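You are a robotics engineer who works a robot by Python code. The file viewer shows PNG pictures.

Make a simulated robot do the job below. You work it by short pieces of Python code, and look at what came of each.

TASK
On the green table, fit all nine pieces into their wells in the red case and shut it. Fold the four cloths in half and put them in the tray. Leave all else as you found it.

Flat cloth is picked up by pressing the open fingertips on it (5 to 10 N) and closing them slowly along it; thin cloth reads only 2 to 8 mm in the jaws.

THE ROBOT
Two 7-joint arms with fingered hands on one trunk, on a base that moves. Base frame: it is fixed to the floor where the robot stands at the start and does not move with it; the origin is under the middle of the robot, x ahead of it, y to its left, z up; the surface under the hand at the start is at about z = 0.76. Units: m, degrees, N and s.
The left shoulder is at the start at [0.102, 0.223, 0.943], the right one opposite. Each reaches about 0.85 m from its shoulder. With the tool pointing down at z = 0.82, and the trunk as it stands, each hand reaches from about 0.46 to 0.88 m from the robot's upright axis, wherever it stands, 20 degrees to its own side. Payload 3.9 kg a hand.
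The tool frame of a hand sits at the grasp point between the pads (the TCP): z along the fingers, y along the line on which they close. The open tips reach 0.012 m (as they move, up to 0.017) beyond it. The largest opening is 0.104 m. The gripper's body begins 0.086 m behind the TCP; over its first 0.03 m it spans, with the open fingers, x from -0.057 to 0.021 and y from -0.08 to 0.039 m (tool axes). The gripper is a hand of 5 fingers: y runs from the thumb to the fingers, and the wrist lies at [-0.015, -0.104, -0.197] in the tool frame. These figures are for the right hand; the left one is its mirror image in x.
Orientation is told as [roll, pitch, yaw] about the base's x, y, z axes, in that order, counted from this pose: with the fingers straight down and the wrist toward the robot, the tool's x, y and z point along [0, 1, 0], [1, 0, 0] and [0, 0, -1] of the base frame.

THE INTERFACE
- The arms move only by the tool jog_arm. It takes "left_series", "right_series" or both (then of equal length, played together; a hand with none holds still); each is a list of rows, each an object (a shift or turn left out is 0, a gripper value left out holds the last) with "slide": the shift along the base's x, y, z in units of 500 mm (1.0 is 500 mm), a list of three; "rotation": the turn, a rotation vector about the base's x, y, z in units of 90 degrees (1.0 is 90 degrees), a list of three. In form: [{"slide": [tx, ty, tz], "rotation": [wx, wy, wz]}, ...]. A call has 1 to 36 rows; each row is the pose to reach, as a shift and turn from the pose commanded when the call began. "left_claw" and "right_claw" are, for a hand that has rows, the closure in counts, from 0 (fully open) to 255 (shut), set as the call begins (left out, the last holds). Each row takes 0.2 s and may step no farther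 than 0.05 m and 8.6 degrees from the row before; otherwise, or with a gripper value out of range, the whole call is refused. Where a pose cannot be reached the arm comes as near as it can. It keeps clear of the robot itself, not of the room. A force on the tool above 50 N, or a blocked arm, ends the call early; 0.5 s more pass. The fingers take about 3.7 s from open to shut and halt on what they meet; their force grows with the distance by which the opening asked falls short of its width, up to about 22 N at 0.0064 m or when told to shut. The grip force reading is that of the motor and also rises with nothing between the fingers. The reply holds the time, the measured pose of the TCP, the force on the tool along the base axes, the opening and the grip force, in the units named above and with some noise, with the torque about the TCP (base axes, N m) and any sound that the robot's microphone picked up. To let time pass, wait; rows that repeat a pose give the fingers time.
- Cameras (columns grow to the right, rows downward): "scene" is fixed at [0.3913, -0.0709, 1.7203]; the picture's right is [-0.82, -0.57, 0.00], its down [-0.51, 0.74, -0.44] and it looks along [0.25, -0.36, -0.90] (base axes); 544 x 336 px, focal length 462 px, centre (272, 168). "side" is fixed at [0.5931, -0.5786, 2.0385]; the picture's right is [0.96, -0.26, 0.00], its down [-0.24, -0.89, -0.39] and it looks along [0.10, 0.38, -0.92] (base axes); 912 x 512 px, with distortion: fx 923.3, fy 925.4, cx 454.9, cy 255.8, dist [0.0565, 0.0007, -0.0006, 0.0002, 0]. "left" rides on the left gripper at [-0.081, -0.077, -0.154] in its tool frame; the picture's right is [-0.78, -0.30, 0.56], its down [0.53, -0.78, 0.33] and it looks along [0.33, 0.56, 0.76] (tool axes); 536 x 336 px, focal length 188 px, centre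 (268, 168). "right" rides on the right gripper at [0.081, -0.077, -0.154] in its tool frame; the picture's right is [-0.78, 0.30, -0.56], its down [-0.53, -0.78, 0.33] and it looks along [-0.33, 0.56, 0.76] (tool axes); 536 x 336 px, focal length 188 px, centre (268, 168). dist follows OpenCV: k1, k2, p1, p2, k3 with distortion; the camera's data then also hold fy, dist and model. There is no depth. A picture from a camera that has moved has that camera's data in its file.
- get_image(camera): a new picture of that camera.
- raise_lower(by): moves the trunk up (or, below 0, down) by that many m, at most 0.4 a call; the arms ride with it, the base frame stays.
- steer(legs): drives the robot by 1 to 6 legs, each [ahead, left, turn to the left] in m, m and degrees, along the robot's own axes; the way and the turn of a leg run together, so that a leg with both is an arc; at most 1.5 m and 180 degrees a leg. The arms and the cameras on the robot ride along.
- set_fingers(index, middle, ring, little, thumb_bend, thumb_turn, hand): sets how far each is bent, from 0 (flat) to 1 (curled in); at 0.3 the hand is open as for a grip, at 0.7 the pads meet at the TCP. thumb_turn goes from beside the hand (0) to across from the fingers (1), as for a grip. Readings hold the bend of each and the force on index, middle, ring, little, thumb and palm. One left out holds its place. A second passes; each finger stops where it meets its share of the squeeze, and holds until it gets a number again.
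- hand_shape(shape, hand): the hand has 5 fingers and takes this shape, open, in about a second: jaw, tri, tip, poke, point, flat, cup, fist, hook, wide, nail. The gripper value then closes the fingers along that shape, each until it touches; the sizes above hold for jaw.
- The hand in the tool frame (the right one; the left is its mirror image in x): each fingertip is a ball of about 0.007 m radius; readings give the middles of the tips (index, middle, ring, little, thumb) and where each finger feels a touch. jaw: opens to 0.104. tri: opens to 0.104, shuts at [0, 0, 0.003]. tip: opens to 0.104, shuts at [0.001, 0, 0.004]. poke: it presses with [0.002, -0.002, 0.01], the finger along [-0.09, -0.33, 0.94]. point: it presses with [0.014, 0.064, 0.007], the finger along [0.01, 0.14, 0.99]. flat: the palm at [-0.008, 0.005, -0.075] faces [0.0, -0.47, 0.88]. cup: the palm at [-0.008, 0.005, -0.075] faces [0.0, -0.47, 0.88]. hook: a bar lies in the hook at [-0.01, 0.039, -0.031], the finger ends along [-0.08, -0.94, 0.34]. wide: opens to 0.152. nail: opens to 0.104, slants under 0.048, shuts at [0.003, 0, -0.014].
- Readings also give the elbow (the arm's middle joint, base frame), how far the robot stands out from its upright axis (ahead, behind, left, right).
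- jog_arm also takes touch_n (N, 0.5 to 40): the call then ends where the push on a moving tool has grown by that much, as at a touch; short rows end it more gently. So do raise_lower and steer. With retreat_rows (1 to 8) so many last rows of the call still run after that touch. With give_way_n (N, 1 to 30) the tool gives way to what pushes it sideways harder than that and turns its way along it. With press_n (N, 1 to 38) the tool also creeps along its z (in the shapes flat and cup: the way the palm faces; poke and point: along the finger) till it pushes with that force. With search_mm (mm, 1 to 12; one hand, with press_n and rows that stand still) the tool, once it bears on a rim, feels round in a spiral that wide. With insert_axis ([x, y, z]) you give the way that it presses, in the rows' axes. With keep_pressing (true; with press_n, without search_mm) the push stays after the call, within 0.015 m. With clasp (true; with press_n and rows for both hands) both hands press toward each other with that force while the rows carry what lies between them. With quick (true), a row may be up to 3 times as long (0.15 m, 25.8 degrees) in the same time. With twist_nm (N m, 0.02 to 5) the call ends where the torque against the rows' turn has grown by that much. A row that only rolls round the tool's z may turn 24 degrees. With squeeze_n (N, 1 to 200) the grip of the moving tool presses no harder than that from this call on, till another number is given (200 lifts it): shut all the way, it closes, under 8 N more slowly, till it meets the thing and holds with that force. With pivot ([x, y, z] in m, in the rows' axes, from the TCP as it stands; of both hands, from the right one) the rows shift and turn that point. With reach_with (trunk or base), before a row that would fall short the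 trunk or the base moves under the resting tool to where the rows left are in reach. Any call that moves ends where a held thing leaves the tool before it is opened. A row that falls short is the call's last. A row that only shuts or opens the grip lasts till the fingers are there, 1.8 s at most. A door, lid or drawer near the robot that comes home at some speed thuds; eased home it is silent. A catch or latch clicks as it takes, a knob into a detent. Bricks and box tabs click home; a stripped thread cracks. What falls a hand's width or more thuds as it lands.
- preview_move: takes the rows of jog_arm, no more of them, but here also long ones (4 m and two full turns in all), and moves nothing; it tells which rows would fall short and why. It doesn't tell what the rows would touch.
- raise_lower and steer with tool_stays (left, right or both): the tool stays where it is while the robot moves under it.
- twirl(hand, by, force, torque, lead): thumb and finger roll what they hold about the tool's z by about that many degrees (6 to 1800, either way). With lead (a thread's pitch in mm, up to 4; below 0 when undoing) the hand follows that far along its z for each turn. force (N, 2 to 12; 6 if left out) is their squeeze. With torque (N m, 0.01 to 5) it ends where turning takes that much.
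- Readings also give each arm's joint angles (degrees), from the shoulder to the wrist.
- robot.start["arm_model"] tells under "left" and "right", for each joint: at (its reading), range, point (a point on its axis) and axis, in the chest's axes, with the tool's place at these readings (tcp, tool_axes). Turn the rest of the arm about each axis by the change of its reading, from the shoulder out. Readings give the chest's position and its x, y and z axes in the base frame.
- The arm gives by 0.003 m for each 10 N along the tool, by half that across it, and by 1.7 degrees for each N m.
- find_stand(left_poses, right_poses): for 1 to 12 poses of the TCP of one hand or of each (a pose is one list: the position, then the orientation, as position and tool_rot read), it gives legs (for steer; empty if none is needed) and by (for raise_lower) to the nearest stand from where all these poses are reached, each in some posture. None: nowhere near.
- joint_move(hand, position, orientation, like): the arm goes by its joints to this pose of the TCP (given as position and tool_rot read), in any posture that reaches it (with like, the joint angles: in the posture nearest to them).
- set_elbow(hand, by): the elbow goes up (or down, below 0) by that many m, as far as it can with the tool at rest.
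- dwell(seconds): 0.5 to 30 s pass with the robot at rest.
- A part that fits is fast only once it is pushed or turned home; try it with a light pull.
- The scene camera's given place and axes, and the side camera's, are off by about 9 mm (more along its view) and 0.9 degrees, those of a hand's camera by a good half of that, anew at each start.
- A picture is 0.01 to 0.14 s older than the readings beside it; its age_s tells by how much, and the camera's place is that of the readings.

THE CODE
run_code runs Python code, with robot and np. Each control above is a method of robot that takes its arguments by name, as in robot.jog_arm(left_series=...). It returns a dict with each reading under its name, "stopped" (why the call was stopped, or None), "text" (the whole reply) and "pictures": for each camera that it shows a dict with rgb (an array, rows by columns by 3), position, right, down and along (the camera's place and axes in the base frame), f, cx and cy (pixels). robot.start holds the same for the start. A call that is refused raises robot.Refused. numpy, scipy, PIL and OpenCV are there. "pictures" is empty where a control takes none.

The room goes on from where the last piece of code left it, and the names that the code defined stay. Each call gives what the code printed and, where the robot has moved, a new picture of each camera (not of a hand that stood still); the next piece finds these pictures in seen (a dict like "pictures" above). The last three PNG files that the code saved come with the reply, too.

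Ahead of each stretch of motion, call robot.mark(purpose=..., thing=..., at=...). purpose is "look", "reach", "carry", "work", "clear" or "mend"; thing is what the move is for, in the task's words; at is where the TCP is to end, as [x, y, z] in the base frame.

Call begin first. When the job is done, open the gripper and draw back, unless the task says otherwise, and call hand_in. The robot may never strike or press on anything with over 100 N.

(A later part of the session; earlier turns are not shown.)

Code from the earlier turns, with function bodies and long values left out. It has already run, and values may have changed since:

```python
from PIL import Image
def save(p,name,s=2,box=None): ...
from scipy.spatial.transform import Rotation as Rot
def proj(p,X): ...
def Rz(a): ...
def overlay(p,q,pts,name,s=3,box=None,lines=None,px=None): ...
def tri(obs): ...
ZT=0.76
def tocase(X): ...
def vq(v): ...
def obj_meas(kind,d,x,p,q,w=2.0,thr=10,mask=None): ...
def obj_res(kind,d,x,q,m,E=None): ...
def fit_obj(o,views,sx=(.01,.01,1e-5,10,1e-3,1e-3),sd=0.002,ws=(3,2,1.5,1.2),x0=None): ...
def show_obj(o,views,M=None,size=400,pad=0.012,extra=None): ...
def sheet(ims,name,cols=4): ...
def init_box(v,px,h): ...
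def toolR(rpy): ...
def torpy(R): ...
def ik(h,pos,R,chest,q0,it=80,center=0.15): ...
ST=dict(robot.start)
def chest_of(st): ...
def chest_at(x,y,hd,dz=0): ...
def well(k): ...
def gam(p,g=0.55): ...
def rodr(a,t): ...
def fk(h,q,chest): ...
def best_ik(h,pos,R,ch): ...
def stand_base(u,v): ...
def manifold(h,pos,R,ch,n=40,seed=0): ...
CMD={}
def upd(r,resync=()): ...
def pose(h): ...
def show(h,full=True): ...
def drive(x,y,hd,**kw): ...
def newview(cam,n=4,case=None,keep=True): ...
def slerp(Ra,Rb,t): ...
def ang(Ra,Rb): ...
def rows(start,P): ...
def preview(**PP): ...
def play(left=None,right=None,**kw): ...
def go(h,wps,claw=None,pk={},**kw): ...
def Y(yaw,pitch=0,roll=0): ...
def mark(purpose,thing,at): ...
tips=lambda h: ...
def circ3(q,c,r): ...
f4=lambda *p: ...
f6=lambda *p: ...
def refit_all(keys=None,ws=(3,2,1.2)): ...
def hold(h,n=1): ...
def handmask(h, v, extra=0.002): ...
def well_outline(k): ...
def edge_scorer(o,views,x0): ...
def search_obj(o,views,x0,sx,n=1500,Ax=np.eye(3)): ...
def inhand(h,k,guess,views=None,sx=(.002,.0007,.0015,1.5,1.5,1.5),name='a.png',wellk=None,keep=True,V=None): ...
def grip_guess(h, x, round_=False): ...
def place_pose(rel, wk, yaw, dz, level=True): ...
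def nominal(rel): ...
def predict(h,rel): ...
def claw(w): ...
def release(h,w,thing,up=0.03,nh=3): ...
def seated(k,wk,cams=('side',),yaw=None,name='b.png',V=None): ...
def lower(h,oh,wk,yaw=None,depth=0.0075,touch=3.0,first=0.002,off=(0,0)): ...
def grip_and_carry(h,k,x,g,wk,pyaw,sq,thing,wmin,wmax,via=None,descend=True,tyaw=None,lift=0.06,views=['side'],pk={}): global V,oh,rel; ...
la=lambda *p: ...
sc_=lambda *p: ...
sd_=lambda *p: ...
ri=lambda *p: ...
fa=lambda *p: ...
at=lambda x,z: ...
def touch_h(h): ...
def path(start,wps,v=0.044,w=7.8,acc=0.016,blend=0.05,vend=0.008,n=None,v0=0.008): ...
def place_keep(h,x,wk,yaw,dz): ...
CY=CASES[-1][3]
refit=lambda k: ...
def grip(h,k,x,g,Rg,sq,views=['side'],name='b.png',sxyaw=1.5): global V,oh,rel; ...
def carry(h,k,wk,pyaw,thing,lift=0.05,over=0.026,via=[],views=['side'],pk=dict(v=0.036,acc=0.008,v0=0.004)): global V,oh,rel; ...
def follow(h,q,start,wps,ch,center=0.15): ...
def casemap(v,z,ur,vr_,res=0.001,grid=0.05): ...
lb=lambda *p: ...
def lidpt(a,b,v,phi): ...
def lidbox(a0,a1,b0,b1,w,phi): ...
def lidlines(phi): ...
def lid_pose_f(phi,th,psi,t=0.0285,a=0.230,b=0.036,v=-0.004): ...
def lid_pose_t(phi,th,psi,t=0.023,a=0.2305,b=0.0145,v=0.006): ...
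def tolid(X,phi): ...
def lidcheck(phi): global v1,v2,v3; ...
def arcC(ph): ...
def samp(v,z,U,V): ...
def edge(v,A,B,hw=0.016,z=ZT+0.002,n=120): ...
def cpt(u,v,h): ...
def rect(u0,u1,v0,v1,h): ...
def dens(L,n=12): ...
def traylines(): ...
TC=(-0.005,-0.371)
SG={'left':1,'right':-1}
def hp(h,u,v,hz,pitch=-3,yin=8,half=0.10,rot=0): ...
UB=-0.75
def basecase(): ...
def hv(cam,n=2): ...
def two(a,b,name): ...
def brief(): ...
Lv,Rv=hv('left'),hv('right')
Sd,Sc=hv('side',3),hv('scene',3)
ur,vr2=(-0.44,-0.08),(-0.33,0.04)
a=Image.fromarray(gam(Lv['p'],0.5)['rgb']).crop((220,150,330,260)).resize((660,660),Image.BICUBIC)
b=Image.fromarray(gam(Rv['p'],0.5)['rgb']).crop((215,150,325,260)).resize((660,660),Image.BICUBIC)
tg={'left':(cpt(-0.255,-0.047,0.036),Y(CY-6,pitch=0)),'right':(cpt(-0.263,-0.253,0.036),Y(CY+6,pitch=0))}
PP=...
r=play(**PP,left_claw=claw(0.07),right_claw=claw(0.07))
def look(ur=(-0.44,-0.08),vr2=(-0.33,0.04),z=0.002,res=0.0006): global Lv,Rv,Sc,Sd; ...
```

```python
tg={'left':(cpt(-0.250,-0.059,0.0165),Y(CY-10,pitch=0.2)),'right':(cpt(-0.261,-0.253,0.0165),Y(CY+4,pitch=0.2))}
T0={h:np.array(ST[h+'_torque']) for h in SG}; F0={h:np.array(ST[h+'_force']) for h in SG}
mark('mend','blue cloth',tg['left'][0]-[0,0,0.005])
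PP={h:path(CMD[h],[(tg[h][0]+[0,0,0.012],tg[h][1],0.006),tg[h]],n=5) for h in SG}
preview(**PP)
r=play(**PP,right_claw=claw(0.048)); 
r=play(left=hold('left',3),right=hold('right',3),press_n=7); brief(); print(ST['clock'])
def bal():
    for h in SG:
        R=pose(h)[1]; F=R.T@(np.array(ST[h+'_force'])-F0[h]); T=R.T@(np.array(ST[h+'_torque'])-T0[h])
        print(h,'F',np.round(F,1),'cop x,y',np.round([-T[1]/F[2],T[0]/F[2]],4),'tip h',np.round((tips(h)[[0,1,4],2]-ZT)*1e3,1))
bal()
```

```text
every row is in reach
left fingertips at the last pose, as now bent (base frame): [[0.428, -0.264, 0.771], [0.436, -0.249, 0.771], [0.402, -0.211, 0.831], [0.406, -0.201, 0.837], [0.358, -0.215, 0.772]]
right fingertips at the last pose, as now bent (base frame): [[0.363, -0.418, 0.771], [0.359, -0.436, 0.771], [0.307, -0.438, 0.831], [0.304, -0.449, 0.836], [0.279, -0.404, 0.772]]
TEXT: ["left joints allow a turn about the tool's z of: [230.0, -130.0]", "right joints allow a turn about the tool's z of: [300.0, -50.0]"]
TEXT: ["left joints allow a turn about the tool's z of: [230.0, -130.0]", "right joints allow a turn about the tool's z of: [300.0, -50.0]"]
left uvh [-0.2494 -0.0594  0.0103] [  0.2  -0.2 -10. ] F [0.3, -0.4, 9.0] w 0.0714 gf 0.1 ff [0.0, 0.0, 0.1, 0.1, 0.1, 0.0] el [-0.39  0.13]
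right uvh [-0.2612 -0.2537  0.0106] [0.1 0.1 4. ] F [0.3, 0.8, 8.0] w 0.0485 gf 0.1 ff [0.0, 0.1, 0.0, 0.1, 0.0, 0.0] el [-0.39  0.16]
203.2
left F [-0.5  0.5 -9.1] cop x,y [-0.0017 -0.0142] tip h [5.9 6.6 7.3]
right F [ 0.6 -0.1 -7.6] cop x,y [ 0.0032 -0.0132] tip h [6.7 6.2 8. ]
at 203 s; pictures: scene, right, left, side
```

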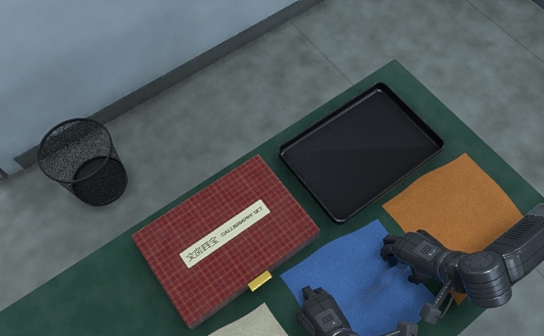

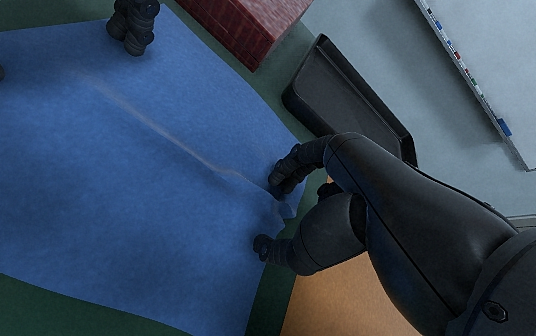

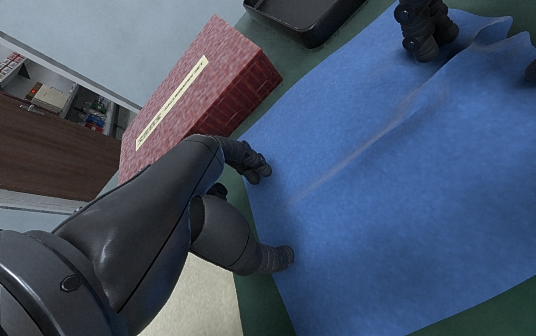

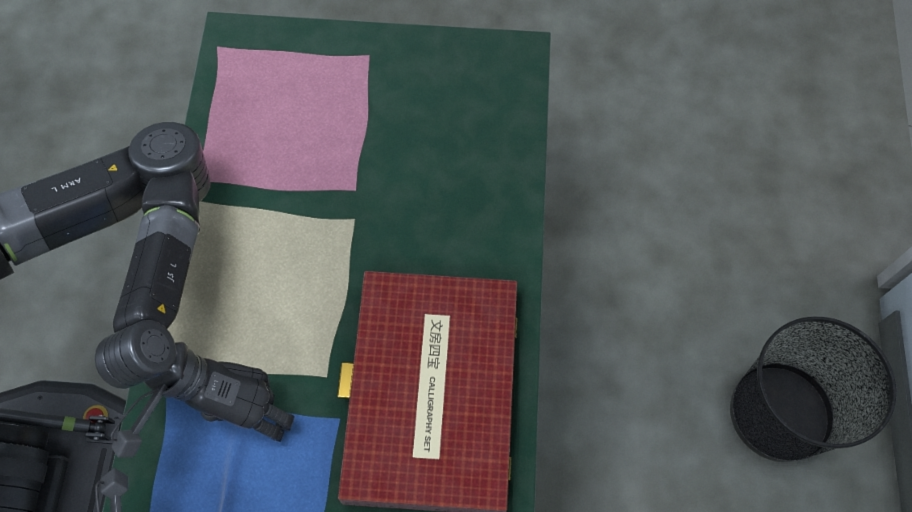

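```python
mark('work','blue cloth',pose('left')[0])
r=play(left=hold('left',3),right=hold('right',3),left_claw=255,right_claw=255,press_n=7); brief(); print(ST['clock']); bal()
for h in SG: print(ST[h+'_fingertips'])
look()
two(Image.fromarray(gam(Lv['p'],0.7)['rgb']).crop((200,0,536,300)).resize((672,600),Image.BICUBIC),Image.fromarray(gam(Rv['p'],0.7)['rgb']).crop((0,0,336,300)).resize((672,600),Image.BICUBIC),'c.png')
```

```text
TEXT: ["left joints allow a turn about the tool's z of: [230.0, -130.0]", "right joints allow a turn about the tool's z of: [300.0, -50.0]"]
left uvh [-0.2488 -0.06    0.0096] [  0.   -0.2 -10. ] F [1.0, -2.2, 7.3] w 0.0044 gf 22.0 ff [0.0, 0.1, 0.0, 0.1, 0.1, 0.2] el [-0.38  0.13]
right uvh [-0.2607 -0.2533  0.0097] [0.2 0.3 4. ] F [0.0, 1.7, 6.7] w 0.0 gf 21.7 ff [0.0, 0.0, 0.1, 0.0, 0.1, 0.1] el [-0.39  0.16]
208.4
left F [-1.8  1.9 -7.4] cop x,y [ 0.003  -0.0001] tip h [7.9 5.9 8.5]
right F [ 1.4 -0.6 -6.3] cop x,y [ 0.0001 -0.0116] tip h [6.5 6.8 8.2]
[[-0.0082, 0.0131, 0.0018], [0.0094, -0.0015, 0.0037], [0.0251, -0.005, -0.0656], [0.0377, -0.0049, -0.0716], [-0.0035, -0.0056, 0.0011]]
[[0.0091, -0.0017, 0.0033], [-0.0092, -0.0023, 0.0029], [-0.0254, -0.0039, -0.0653], [-0.0369, -0.0057, -0.0696], [0.0004, -0.0136, 0.0016]]
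at 209 s; pictures: scene, right, left, side, a.png, b.png, c.png
```

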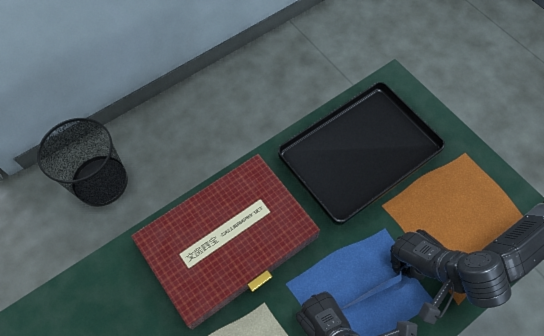

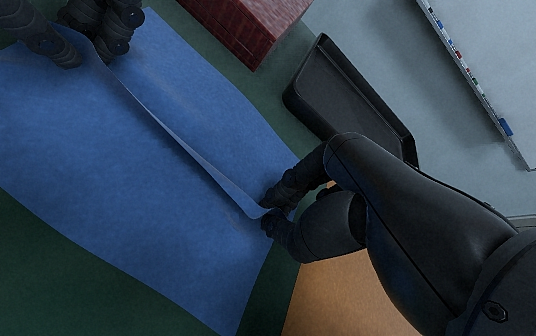

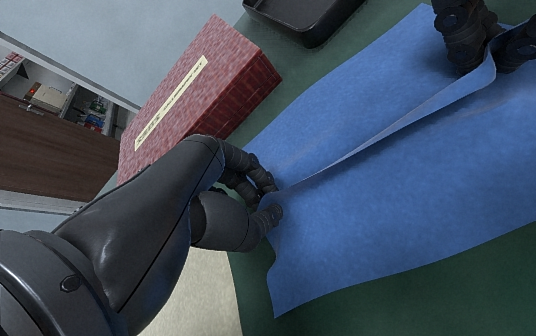

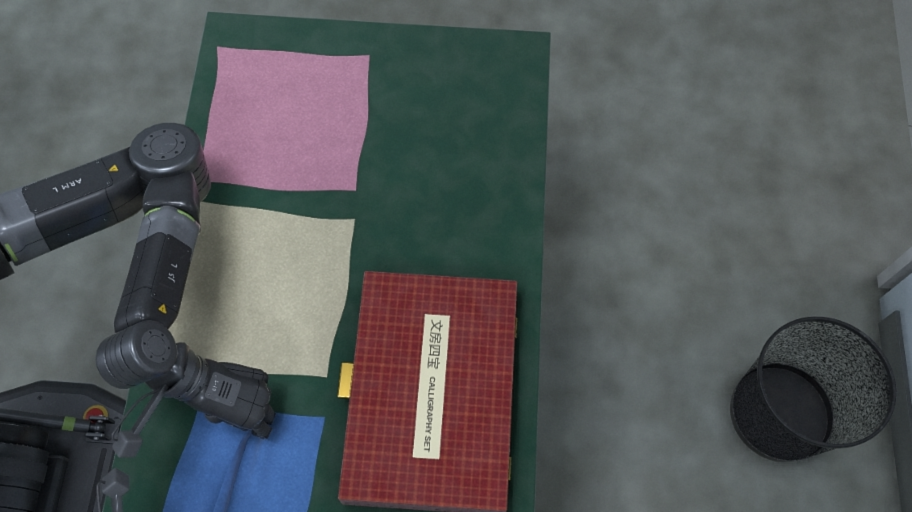

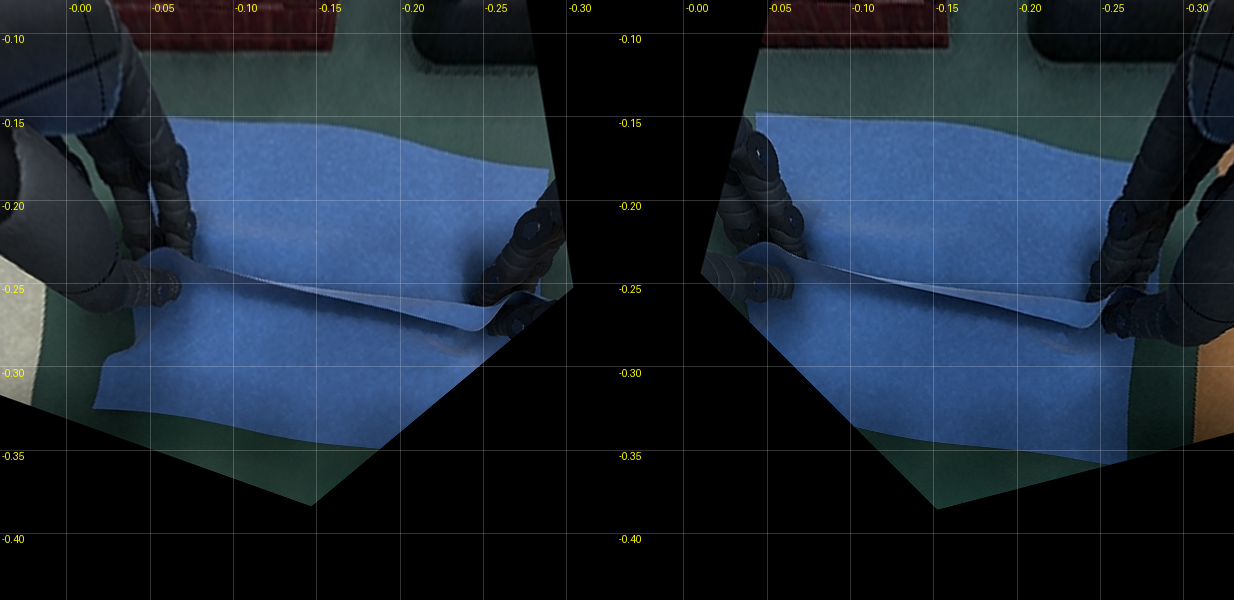

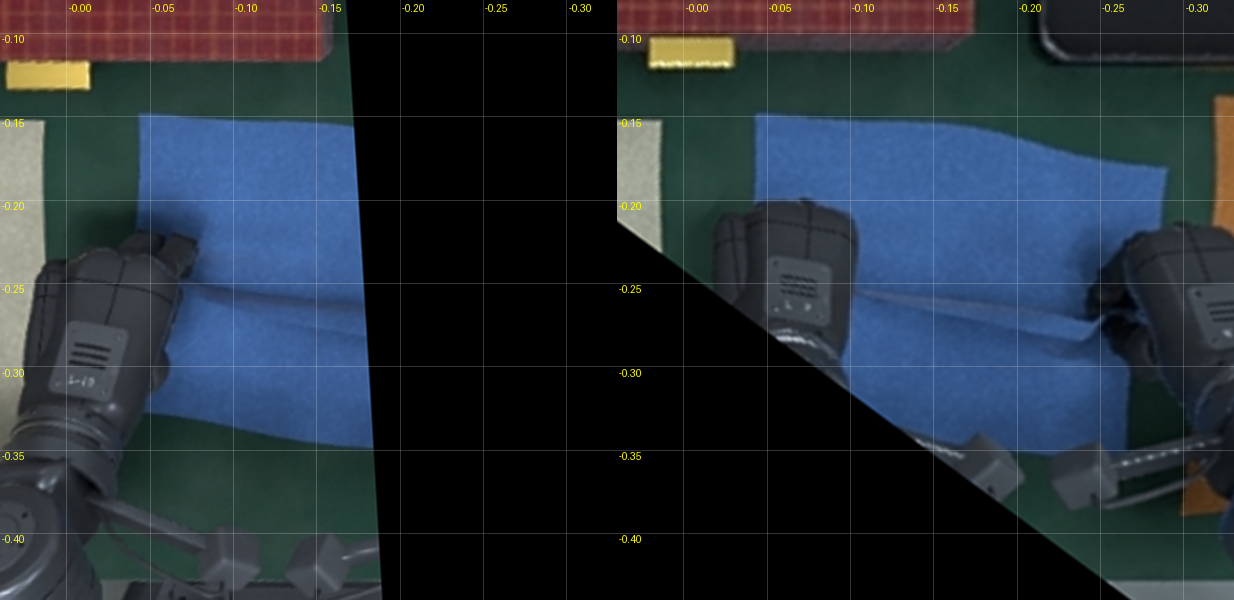

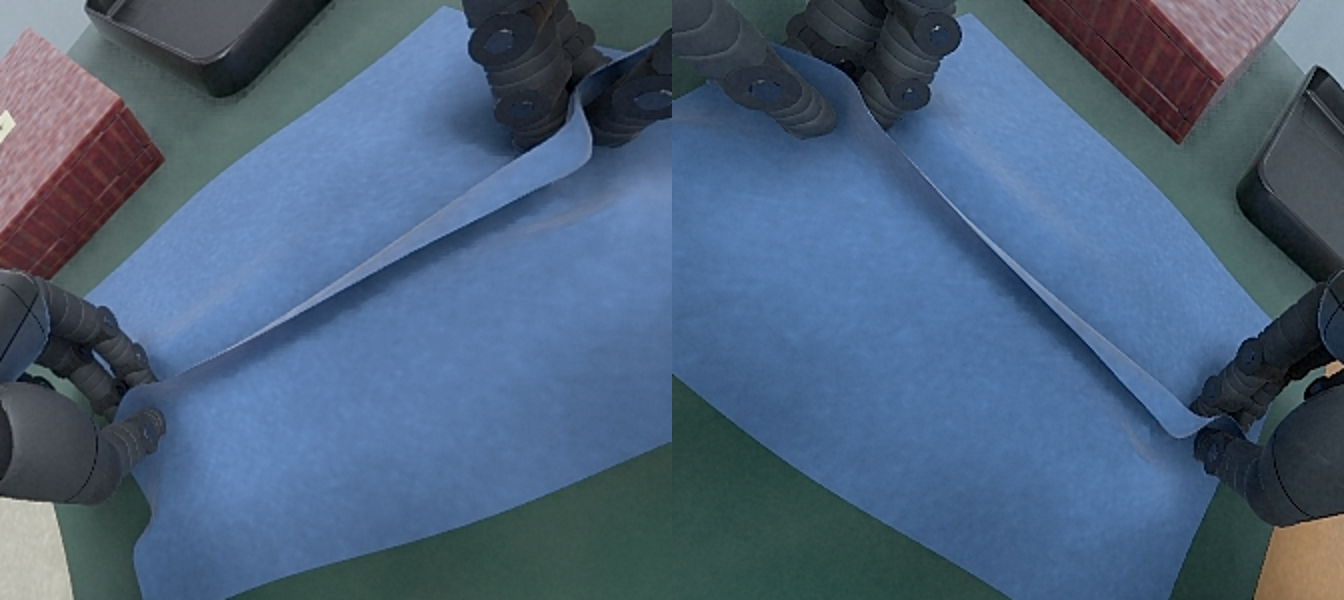

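```python
REL={}
def setpair():
    pp={}
    for h in SG:
        T=tips(h); pp[h]=(T[0]+T[1])/4+T[4]/2
    c=(pp['left']+pp['right'])/2; d=pp['left']-pp['right']; yw=np.degrees(np.arctan2(d[1],d[0]))-90
    for h in SG:
        p_,R_=pose(h); REL[h]=(Rz(yw).T@(p_-c),Rz(yw).T@R_)
    cc_=tocase(c); print('pair at',np.round(cc_+[0,0,0.018],4),'rot',round(yw-CY,1),'span',round(np.linalg.norm(d),4))
    return cc_[0],cc_[1],c[2]-ZT,0,yw-CY
def pair(h,u,v,hz,pitch=0,rot=0,spread=0):
    M=Rz(CY+rot)@Rot.from_euler('y',pitch,degrees=True).as_matrix()
    return cpt(u,v,hz)+M@(REL[h][0]+[0,SG[h]*spread/2,0]),M@REL[h][1]
def pairpath(wps,**pk):
    # wps: list of (u,v,h,pitch,rot[,blend]); the first is the start
    W=[(np.array(a[:3],float),Rz(a[4])@Rot.from_euler('y',a[3],degrees=True).as_matrix(),a[5] if len(a)>5 else 0.03) for a in wps]
    Q=path(W[0][:2],W[1:],**pk); out={h:[] for h in SG}; S=[]
    for p_,R_ in Q:
        e=Rot.from_matrix(R_).as_euler('ZYX',degrees=True); S.append((p_[0],p_[1],p_[2],e[1],e[0]))
        for h in SG: out[h].append(pair(h,p_[0],p_[1],p_[2],e[1],e[0]))
    return out,S
S0=setpair()
S1=(S0[0],S0[1],0.15,0,0)
PP,S=pairpath([S0,(S0[0],S0[1],0.10,0,S0[4]*0.7),S1],v=0.022,acc=0.006,v0=0.004)
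print(np.round(S,3)); preview(**PP)
mark('work','blue cloth',PP['left'][-1][0])
r=play(**PP); brief(); print(ST['clock'])
Lv,Rv=hv('left'),hv('right'); save(Lv['p'],'a.png',2.5); save(Rv['p'],'b.png',2.5)
```

```text
pair at [-0.2587 -0.1576  0.0075] rot -5.8 span 0.1932
[[-0.259 -0.158  0.014  0.    -5.694]
 [-0.259 -0.158  0.027  0.    -5.459]
 [-0.259 -0.158  0.045  0.    -5.117]
 [-0.259 -0.158  0.066  0.    -4.713]
 [-0.259 -0.158  0.088  0.    -4.164]
 [-0.259 -0.158  0.109  0.    -3.176]
 [-0.259 -0.158  0.126  0.    -1.918]
 [-0.259 -0.158  0.14   0.    -0.797]
 [-0.259 -0.158  0.15   0.    -0.   ]]
every row is in reach
left fingertips at the last pose, as now bent (base frame): [[0.394, -0.245, 0.908], [0.389, -0.224, 0.907], [0.393, -0.208, 0.976], [0.396, -0.197, 0.981], [0.38, -0.234, 0.909]]
right fingertips at the last pose, as now bent (base frame): [[0.329, -0.41, 0.908], [0.325, -0.427, 0.908], [0.322, -0.443, 0.976], [0.319, -0.454, 0.981], [0.317, -0.417, 0.909]]
TEXT: ["left joints allow a turn about the tool's z of: [220.0, -140.0]", "right joints allow a turn about the tool's z of: [280.0, -50.0]"]
left uvh [-0.2599 -0.0589  0.1481] [-0.1  0.1 -4.2] F [-0.1, -0.9, -0.1] w 0.0037 gf 22.0 ff [0.1, 0.0, 0.0, 0.0, 0.0, 0.0] el [-0.38  0.25]
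right uvh [-0.2516 -0.253   0.149 ] [0.1 0.5 9.4] F [0.5, 1.1, -0.3] w 0.0 gf 22.0 ff [0.1, 0.0, 0.0, 0.0, 0.0, 0.1] el [-0.39  0.23]
211.5
at 213 s; pictures: scene, right, left, side, a.png, b.png
```

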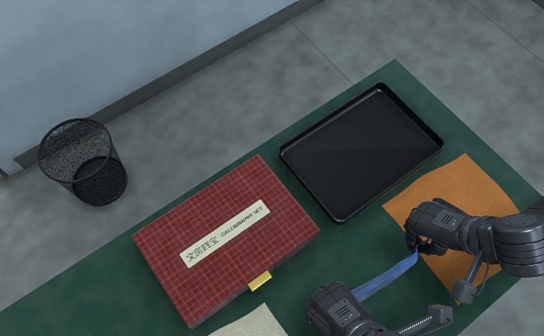

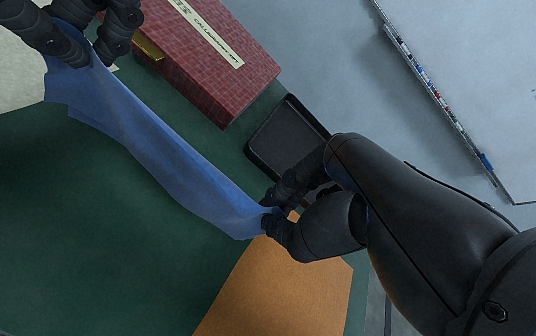

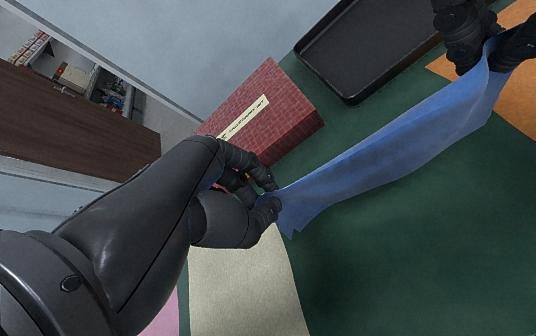

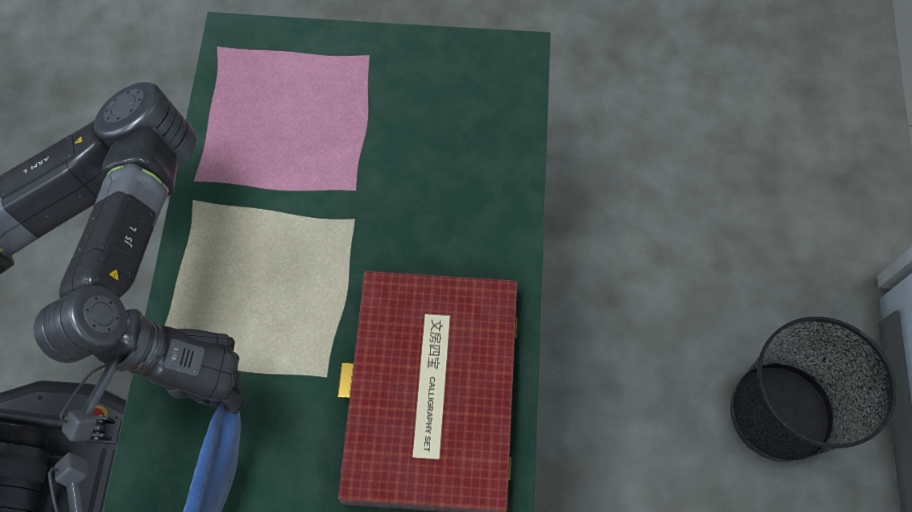

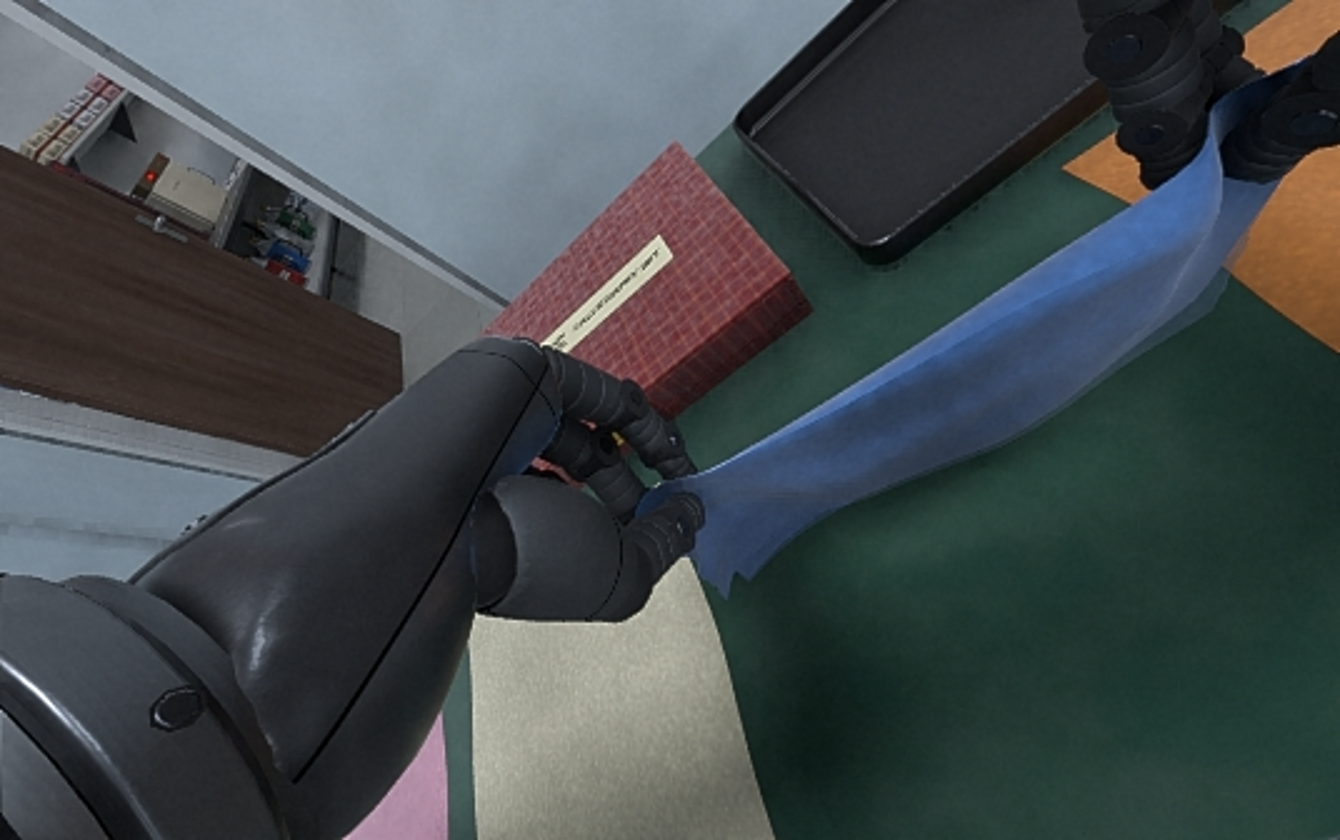

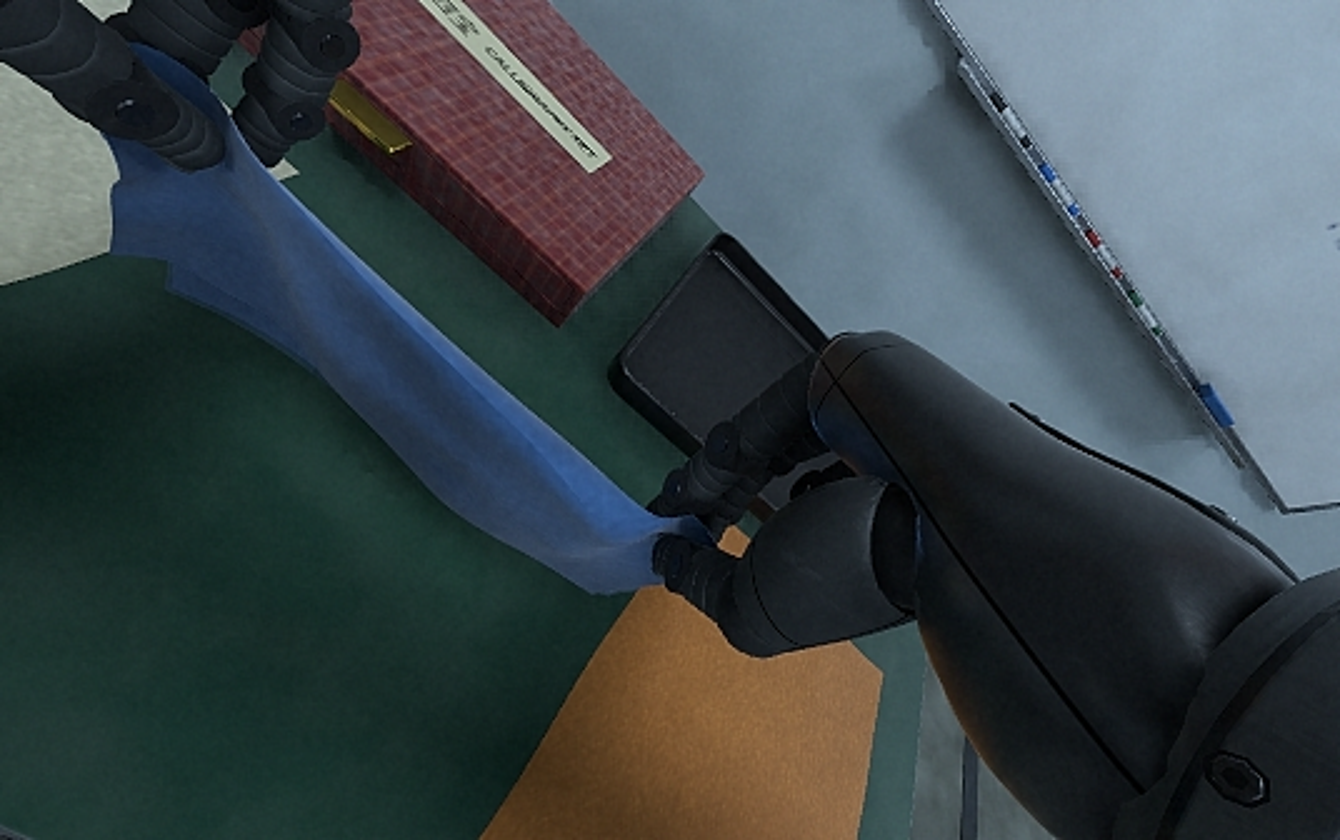

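```python
def tr2(a,b,s=2.5):
    X=tri([(vq(Lv),np.array(a)/s),(vq(Rv),np.array(b)/s)]); 
    if isinstance(X,tuple): e=X[1]; X=X[0]
    else: e=None
    return np.round(tocase(X)+[0,0,0.018],4),np.round(proj(vq(Lv),X[None])[0]*s-a,1)
print(tr2((728,597),(110,253))); print(tr2((748,580),(167,290)))
print(tr2((1222,297),(592,595))); print(tr2((1245,245),(592,595))); print(tr2((1227,275),(592,595)))
two(Image.fromarray(gam(Lv['p'],0.6)['rgb']).crop((426,20,536,150)).resize((660,780),Image.BICUBIC),Image.fromarray(gam(Rv['p'],0.6)['rgb']).crop((190,150,300,280)).resize((660,780),Image.BICUBIC),'a.png')
Sd,Sc=hv('side'),hv('scene')
two(Image.fromarray(gam(Sd['p'],0.7)['rgb']).crop((160,380,280,512)).resize((600,660),Image.BICUBIC),Image.fromarray(gam(Sc['p'],0.7)['rgb']).crop((330,225,440,335)).resize((660,660),Image.BICUBIC),'b.png')
```

```text
(array([-0.2748, -0.0341,  0.0727]), array([0.3, 0.5]))
(array([-0.2641, -0.0355,  0.0401]), array([0.6, 1.1]))
(array([-0.2719, -0.2631,  0.0751]), array([-0.6, -0.5]))
(array([-0.2866, -0.2384,  0.1426]), array([17.4,  8.7]))
(array([-0.2776, -0.2525,  0.1048]), array([7.1, 4.7]))
at 213 s; pictures: a.png, b.png
```

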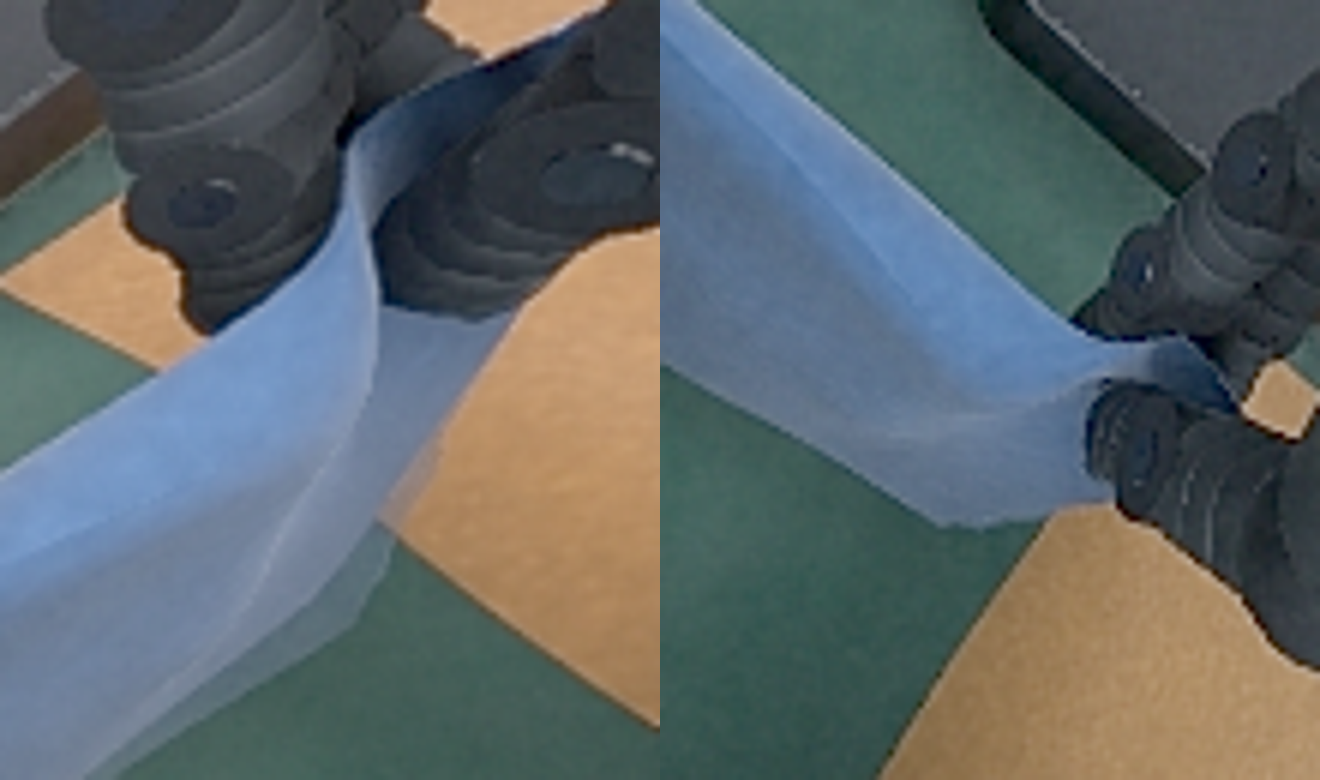

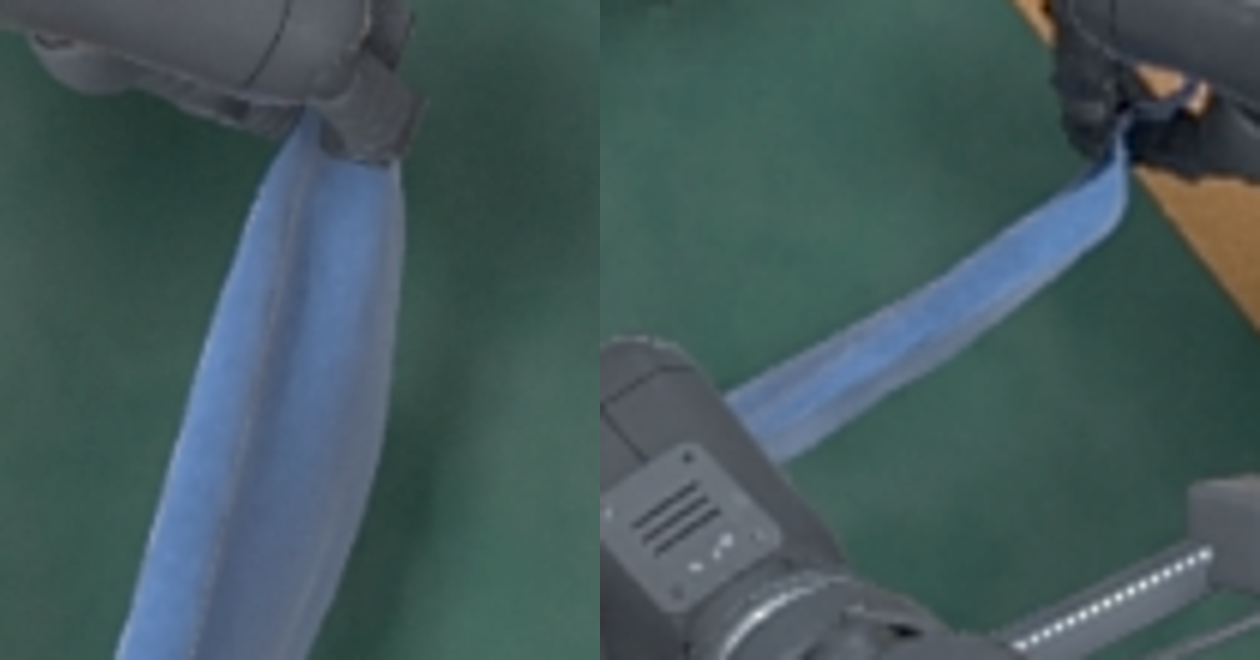

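```python
mark('carry','blue cloth',pair('left',-0.018,TC[1],0.028,-22,0)[0])
xy=stand_base(UB,-0.39); r=drive(xy[0],xy[1],CY); print(r['stopped'],basecase(),ST['clock'])
Sa=setpair(); brief()
PP,S=pairpath([Sa,(-0.12,TC[1],0.165,-5,0,0.05),(0.05,TC[1],0.160,-11,0,0.04),(0.095,TC[1],0.128,-13,0)],v=0.04,acc=0.008,v0=0.004,vend=0.004)
PP2,S2=pairpath([S[-1],(0.035,TC[1],0.068,-17,0,0.03),(-0.018,TC[1],0.030,-22,0)],v=0.02,acc=0.008,v0=0.006,vend=0.004)
print(np.round(S+S2,3)); preview(**{h:PP[h]+PP2[h] for h in SG})
for h in SG:
    q=np.array(ST[h+'_joint angles']); ch=chest_of(ST)
    for p_,R_ in (PP[h]+PP2[h])[::3]+[PP2[h][-1]]:
        q,e,m,pts=ik(h,p_,R_,ch,q,30,0.05)
    print(h,np.round(q),round(e,4),round(m),np.round(tocase(pts[3])+[0,0,0.018],3))
```

```text
None (np.float64(-0.7494762703974084), np.float64(-0.3913290917412197), np.float64(0.011153779231165117)) 214.6
pair at [-0.2598 -0.401   0.1475] rot -0.1 span 0.1916
left uvh [-0.2615 -0.302   0.148 ] [-0.1  0.1 -4. ] F [-0.2, -1.1, -0.1] w 0.0037 gf 22.5 ff [0.0, 0.1, 0.1, 0.0, 0.0, 0.1] el [-0.38  0.25]
right uvh [-0.2524 -0.4959  0.1493] [0.1 0.5 9.6] F [0.5, 1.2, 0.1] w 0.0 gf 22.3 ff [0.0, 0.0, 0.0, 0.0, 0.1, 0.1] el [-0.39  0.23]
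[[ -0.253  -0.399   0.148  -0.253  -0.063]
 [ -0.239  -0.397   0.15   -0.751  -0.056]
 [ -0.218  -0.392   0.153  -1.494  -0.047]
 [ -0.19   -0.386   0.156  -2.482  -0.034]
 [ -0.156  -0.379   0.16   -3.71   -0.018]
 [ -0.119  -0.374   0.163  -5.03   -0.006]
 [ -0.082  -0.371   0.164  -6.358  -0.   ]
 [ -0.044  -0.371   0.163  -7.684   0.   ]
 [ -0.008  -0.371   0.162  -8.948   0.   ]
 [  0.023  -0.371   0.16  -10.045   0.   ]
 [  0.048  -0.371   0.156 -10.999   0.   ]
 [  0.068  -0.371   0.147 -11.784   0.   ]
 [  0.081  -0.371   0.138 -12.37    0.   ]
 [  0.09   -0.371   0.132 -12.774   0.   ]
 [  0.095  -0.371   0.128 -13.      0.   ]
 [  0.089  -0.371   0.122 -13.423   0.   ]
 [  0.077  -0.371   0.11  -14.167   0.   ]
 [  0.064  -0.371   0.097 -15.039   0.   ]
 [  0.051  -0.371   0.084 -15.925   0.   ]
 [  0.038  -0.371   0.072 -16.947   0.   ]
 [  0.023  -0.371   0.06  -18.139   0.   ]
 [  0.009  -0.371   0.049 -19.495   0.   ]
 [ -0.004  -0.371   0.04  -20.697   0.   ]
 [ -0.013  -0.371   0.034 -21.532   0.   ]
 [ -0.018  -0.371   0.03  -22.      0.   ]]
every row is in reach
left fingertips at the last pose, as now bent (base frame): [[0.552, -0.527, 0.794], [0.538, -0.5, 0.789], [0.525, -0.48, 0.852], [0.527, -0.468, 0.856], [0.539, -0.519, 0.792]]
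right fingertips at the last pose, as now bent (base frame): [[0.486, -0.69, 0.792], [0.482, -0.707, 0.793], [0.455, -0.714, 0.857], [0.45, -0.725, 0.862], [0.474, -0.696, 0.789]]
left [ 91.  30. -65.  92.  27. -69.  54.] 0.0 46 [-0.37  -0.018  0.099]
right [ 115.   27.  -99.   87. -139.   55. -111.] 0.0 25 [-0.35  -0.746  0.211]
at 215 s; pictures: scene, right, left, side
```

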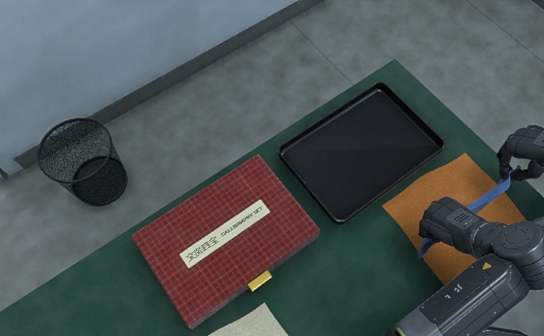

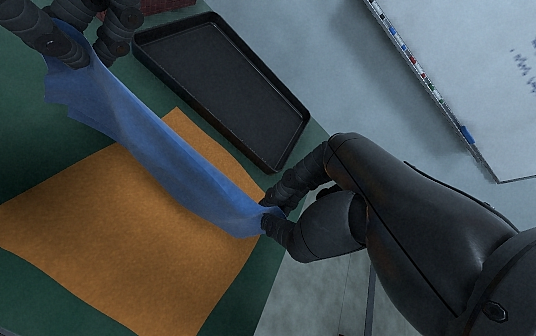

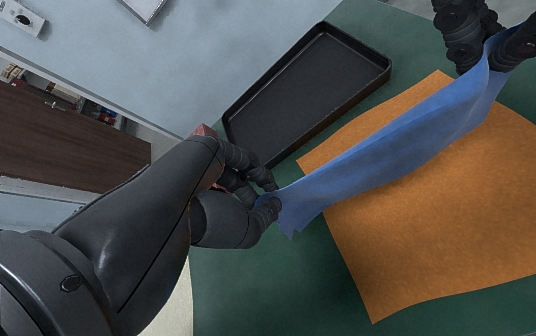

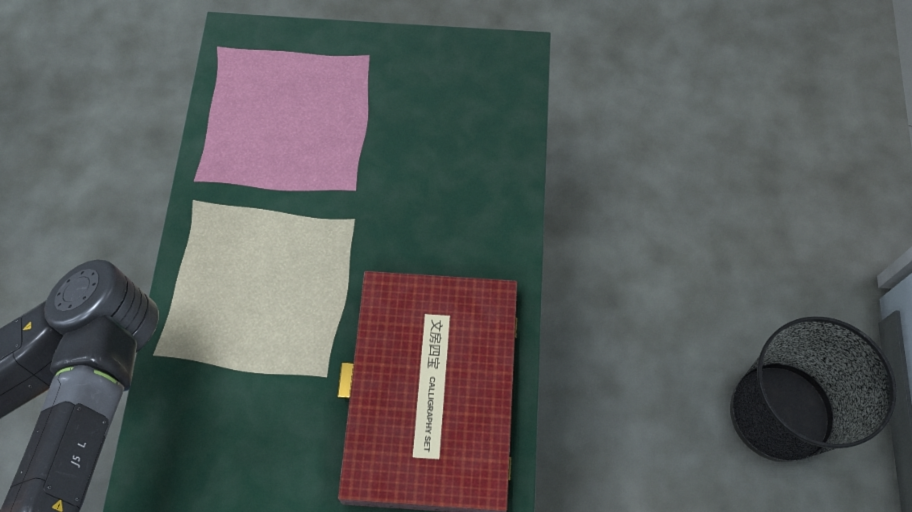

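```python
Lv,Rv=hv('left'),hv('right')
two(overlay(gam(Lv['p'],0.7),vq(Lv),None,None,3,(200,0,420,200),traylines()),overlay(gam(Rv['p'],0.7),vq(Rv),None,None,3,(110,0,330,200),traylines()),'c.png')
r=play(**{h:PP[h]+PP2[h] for h in SG}); brief(); print(ST['clock'])
look((-0.15,0.15),(-0.56,-0.18),0.006)
two(casemap(Sc,ZT+0.006,(-0.15,0.15),(-0.56,-0.18),0.0006),Image.fromarray(gam(Sc['p'],0.7)['rgb']).crop((270,60,470,240)).resize((600,540),Image.BICUBIC),'b.png')
```

```text
TEXT: ["left joints allow a turn about the tool's z of: [120.0, -120.0]", "right joints allow a turn about the tool's z of: [110.0, -30.0]"]
left uvh [-0.0197 -0.272   0.0294] [  1.3 -22.2  -4.3] F [-0.1, -1.2, -0.3] w 0.0033 gf 21.8 ff [0.1, 0.1, 0.1, 0.0, 0.0, 0.0] el [-0.37  0.15]
right uvh [-0.0114 -0.4657  0.0345] [ -3.6 -20.9  10.3] F [0.6, 2.1, -0.1] w 0.0 gf 22.5 ff [0.1, 0.1, 0.1, 0.1, 0.0, 0.0] el [-0.35  0.22]
220.3
at 220 s; pictures: scene, right, left, side, c.png, a.png, b.png
```

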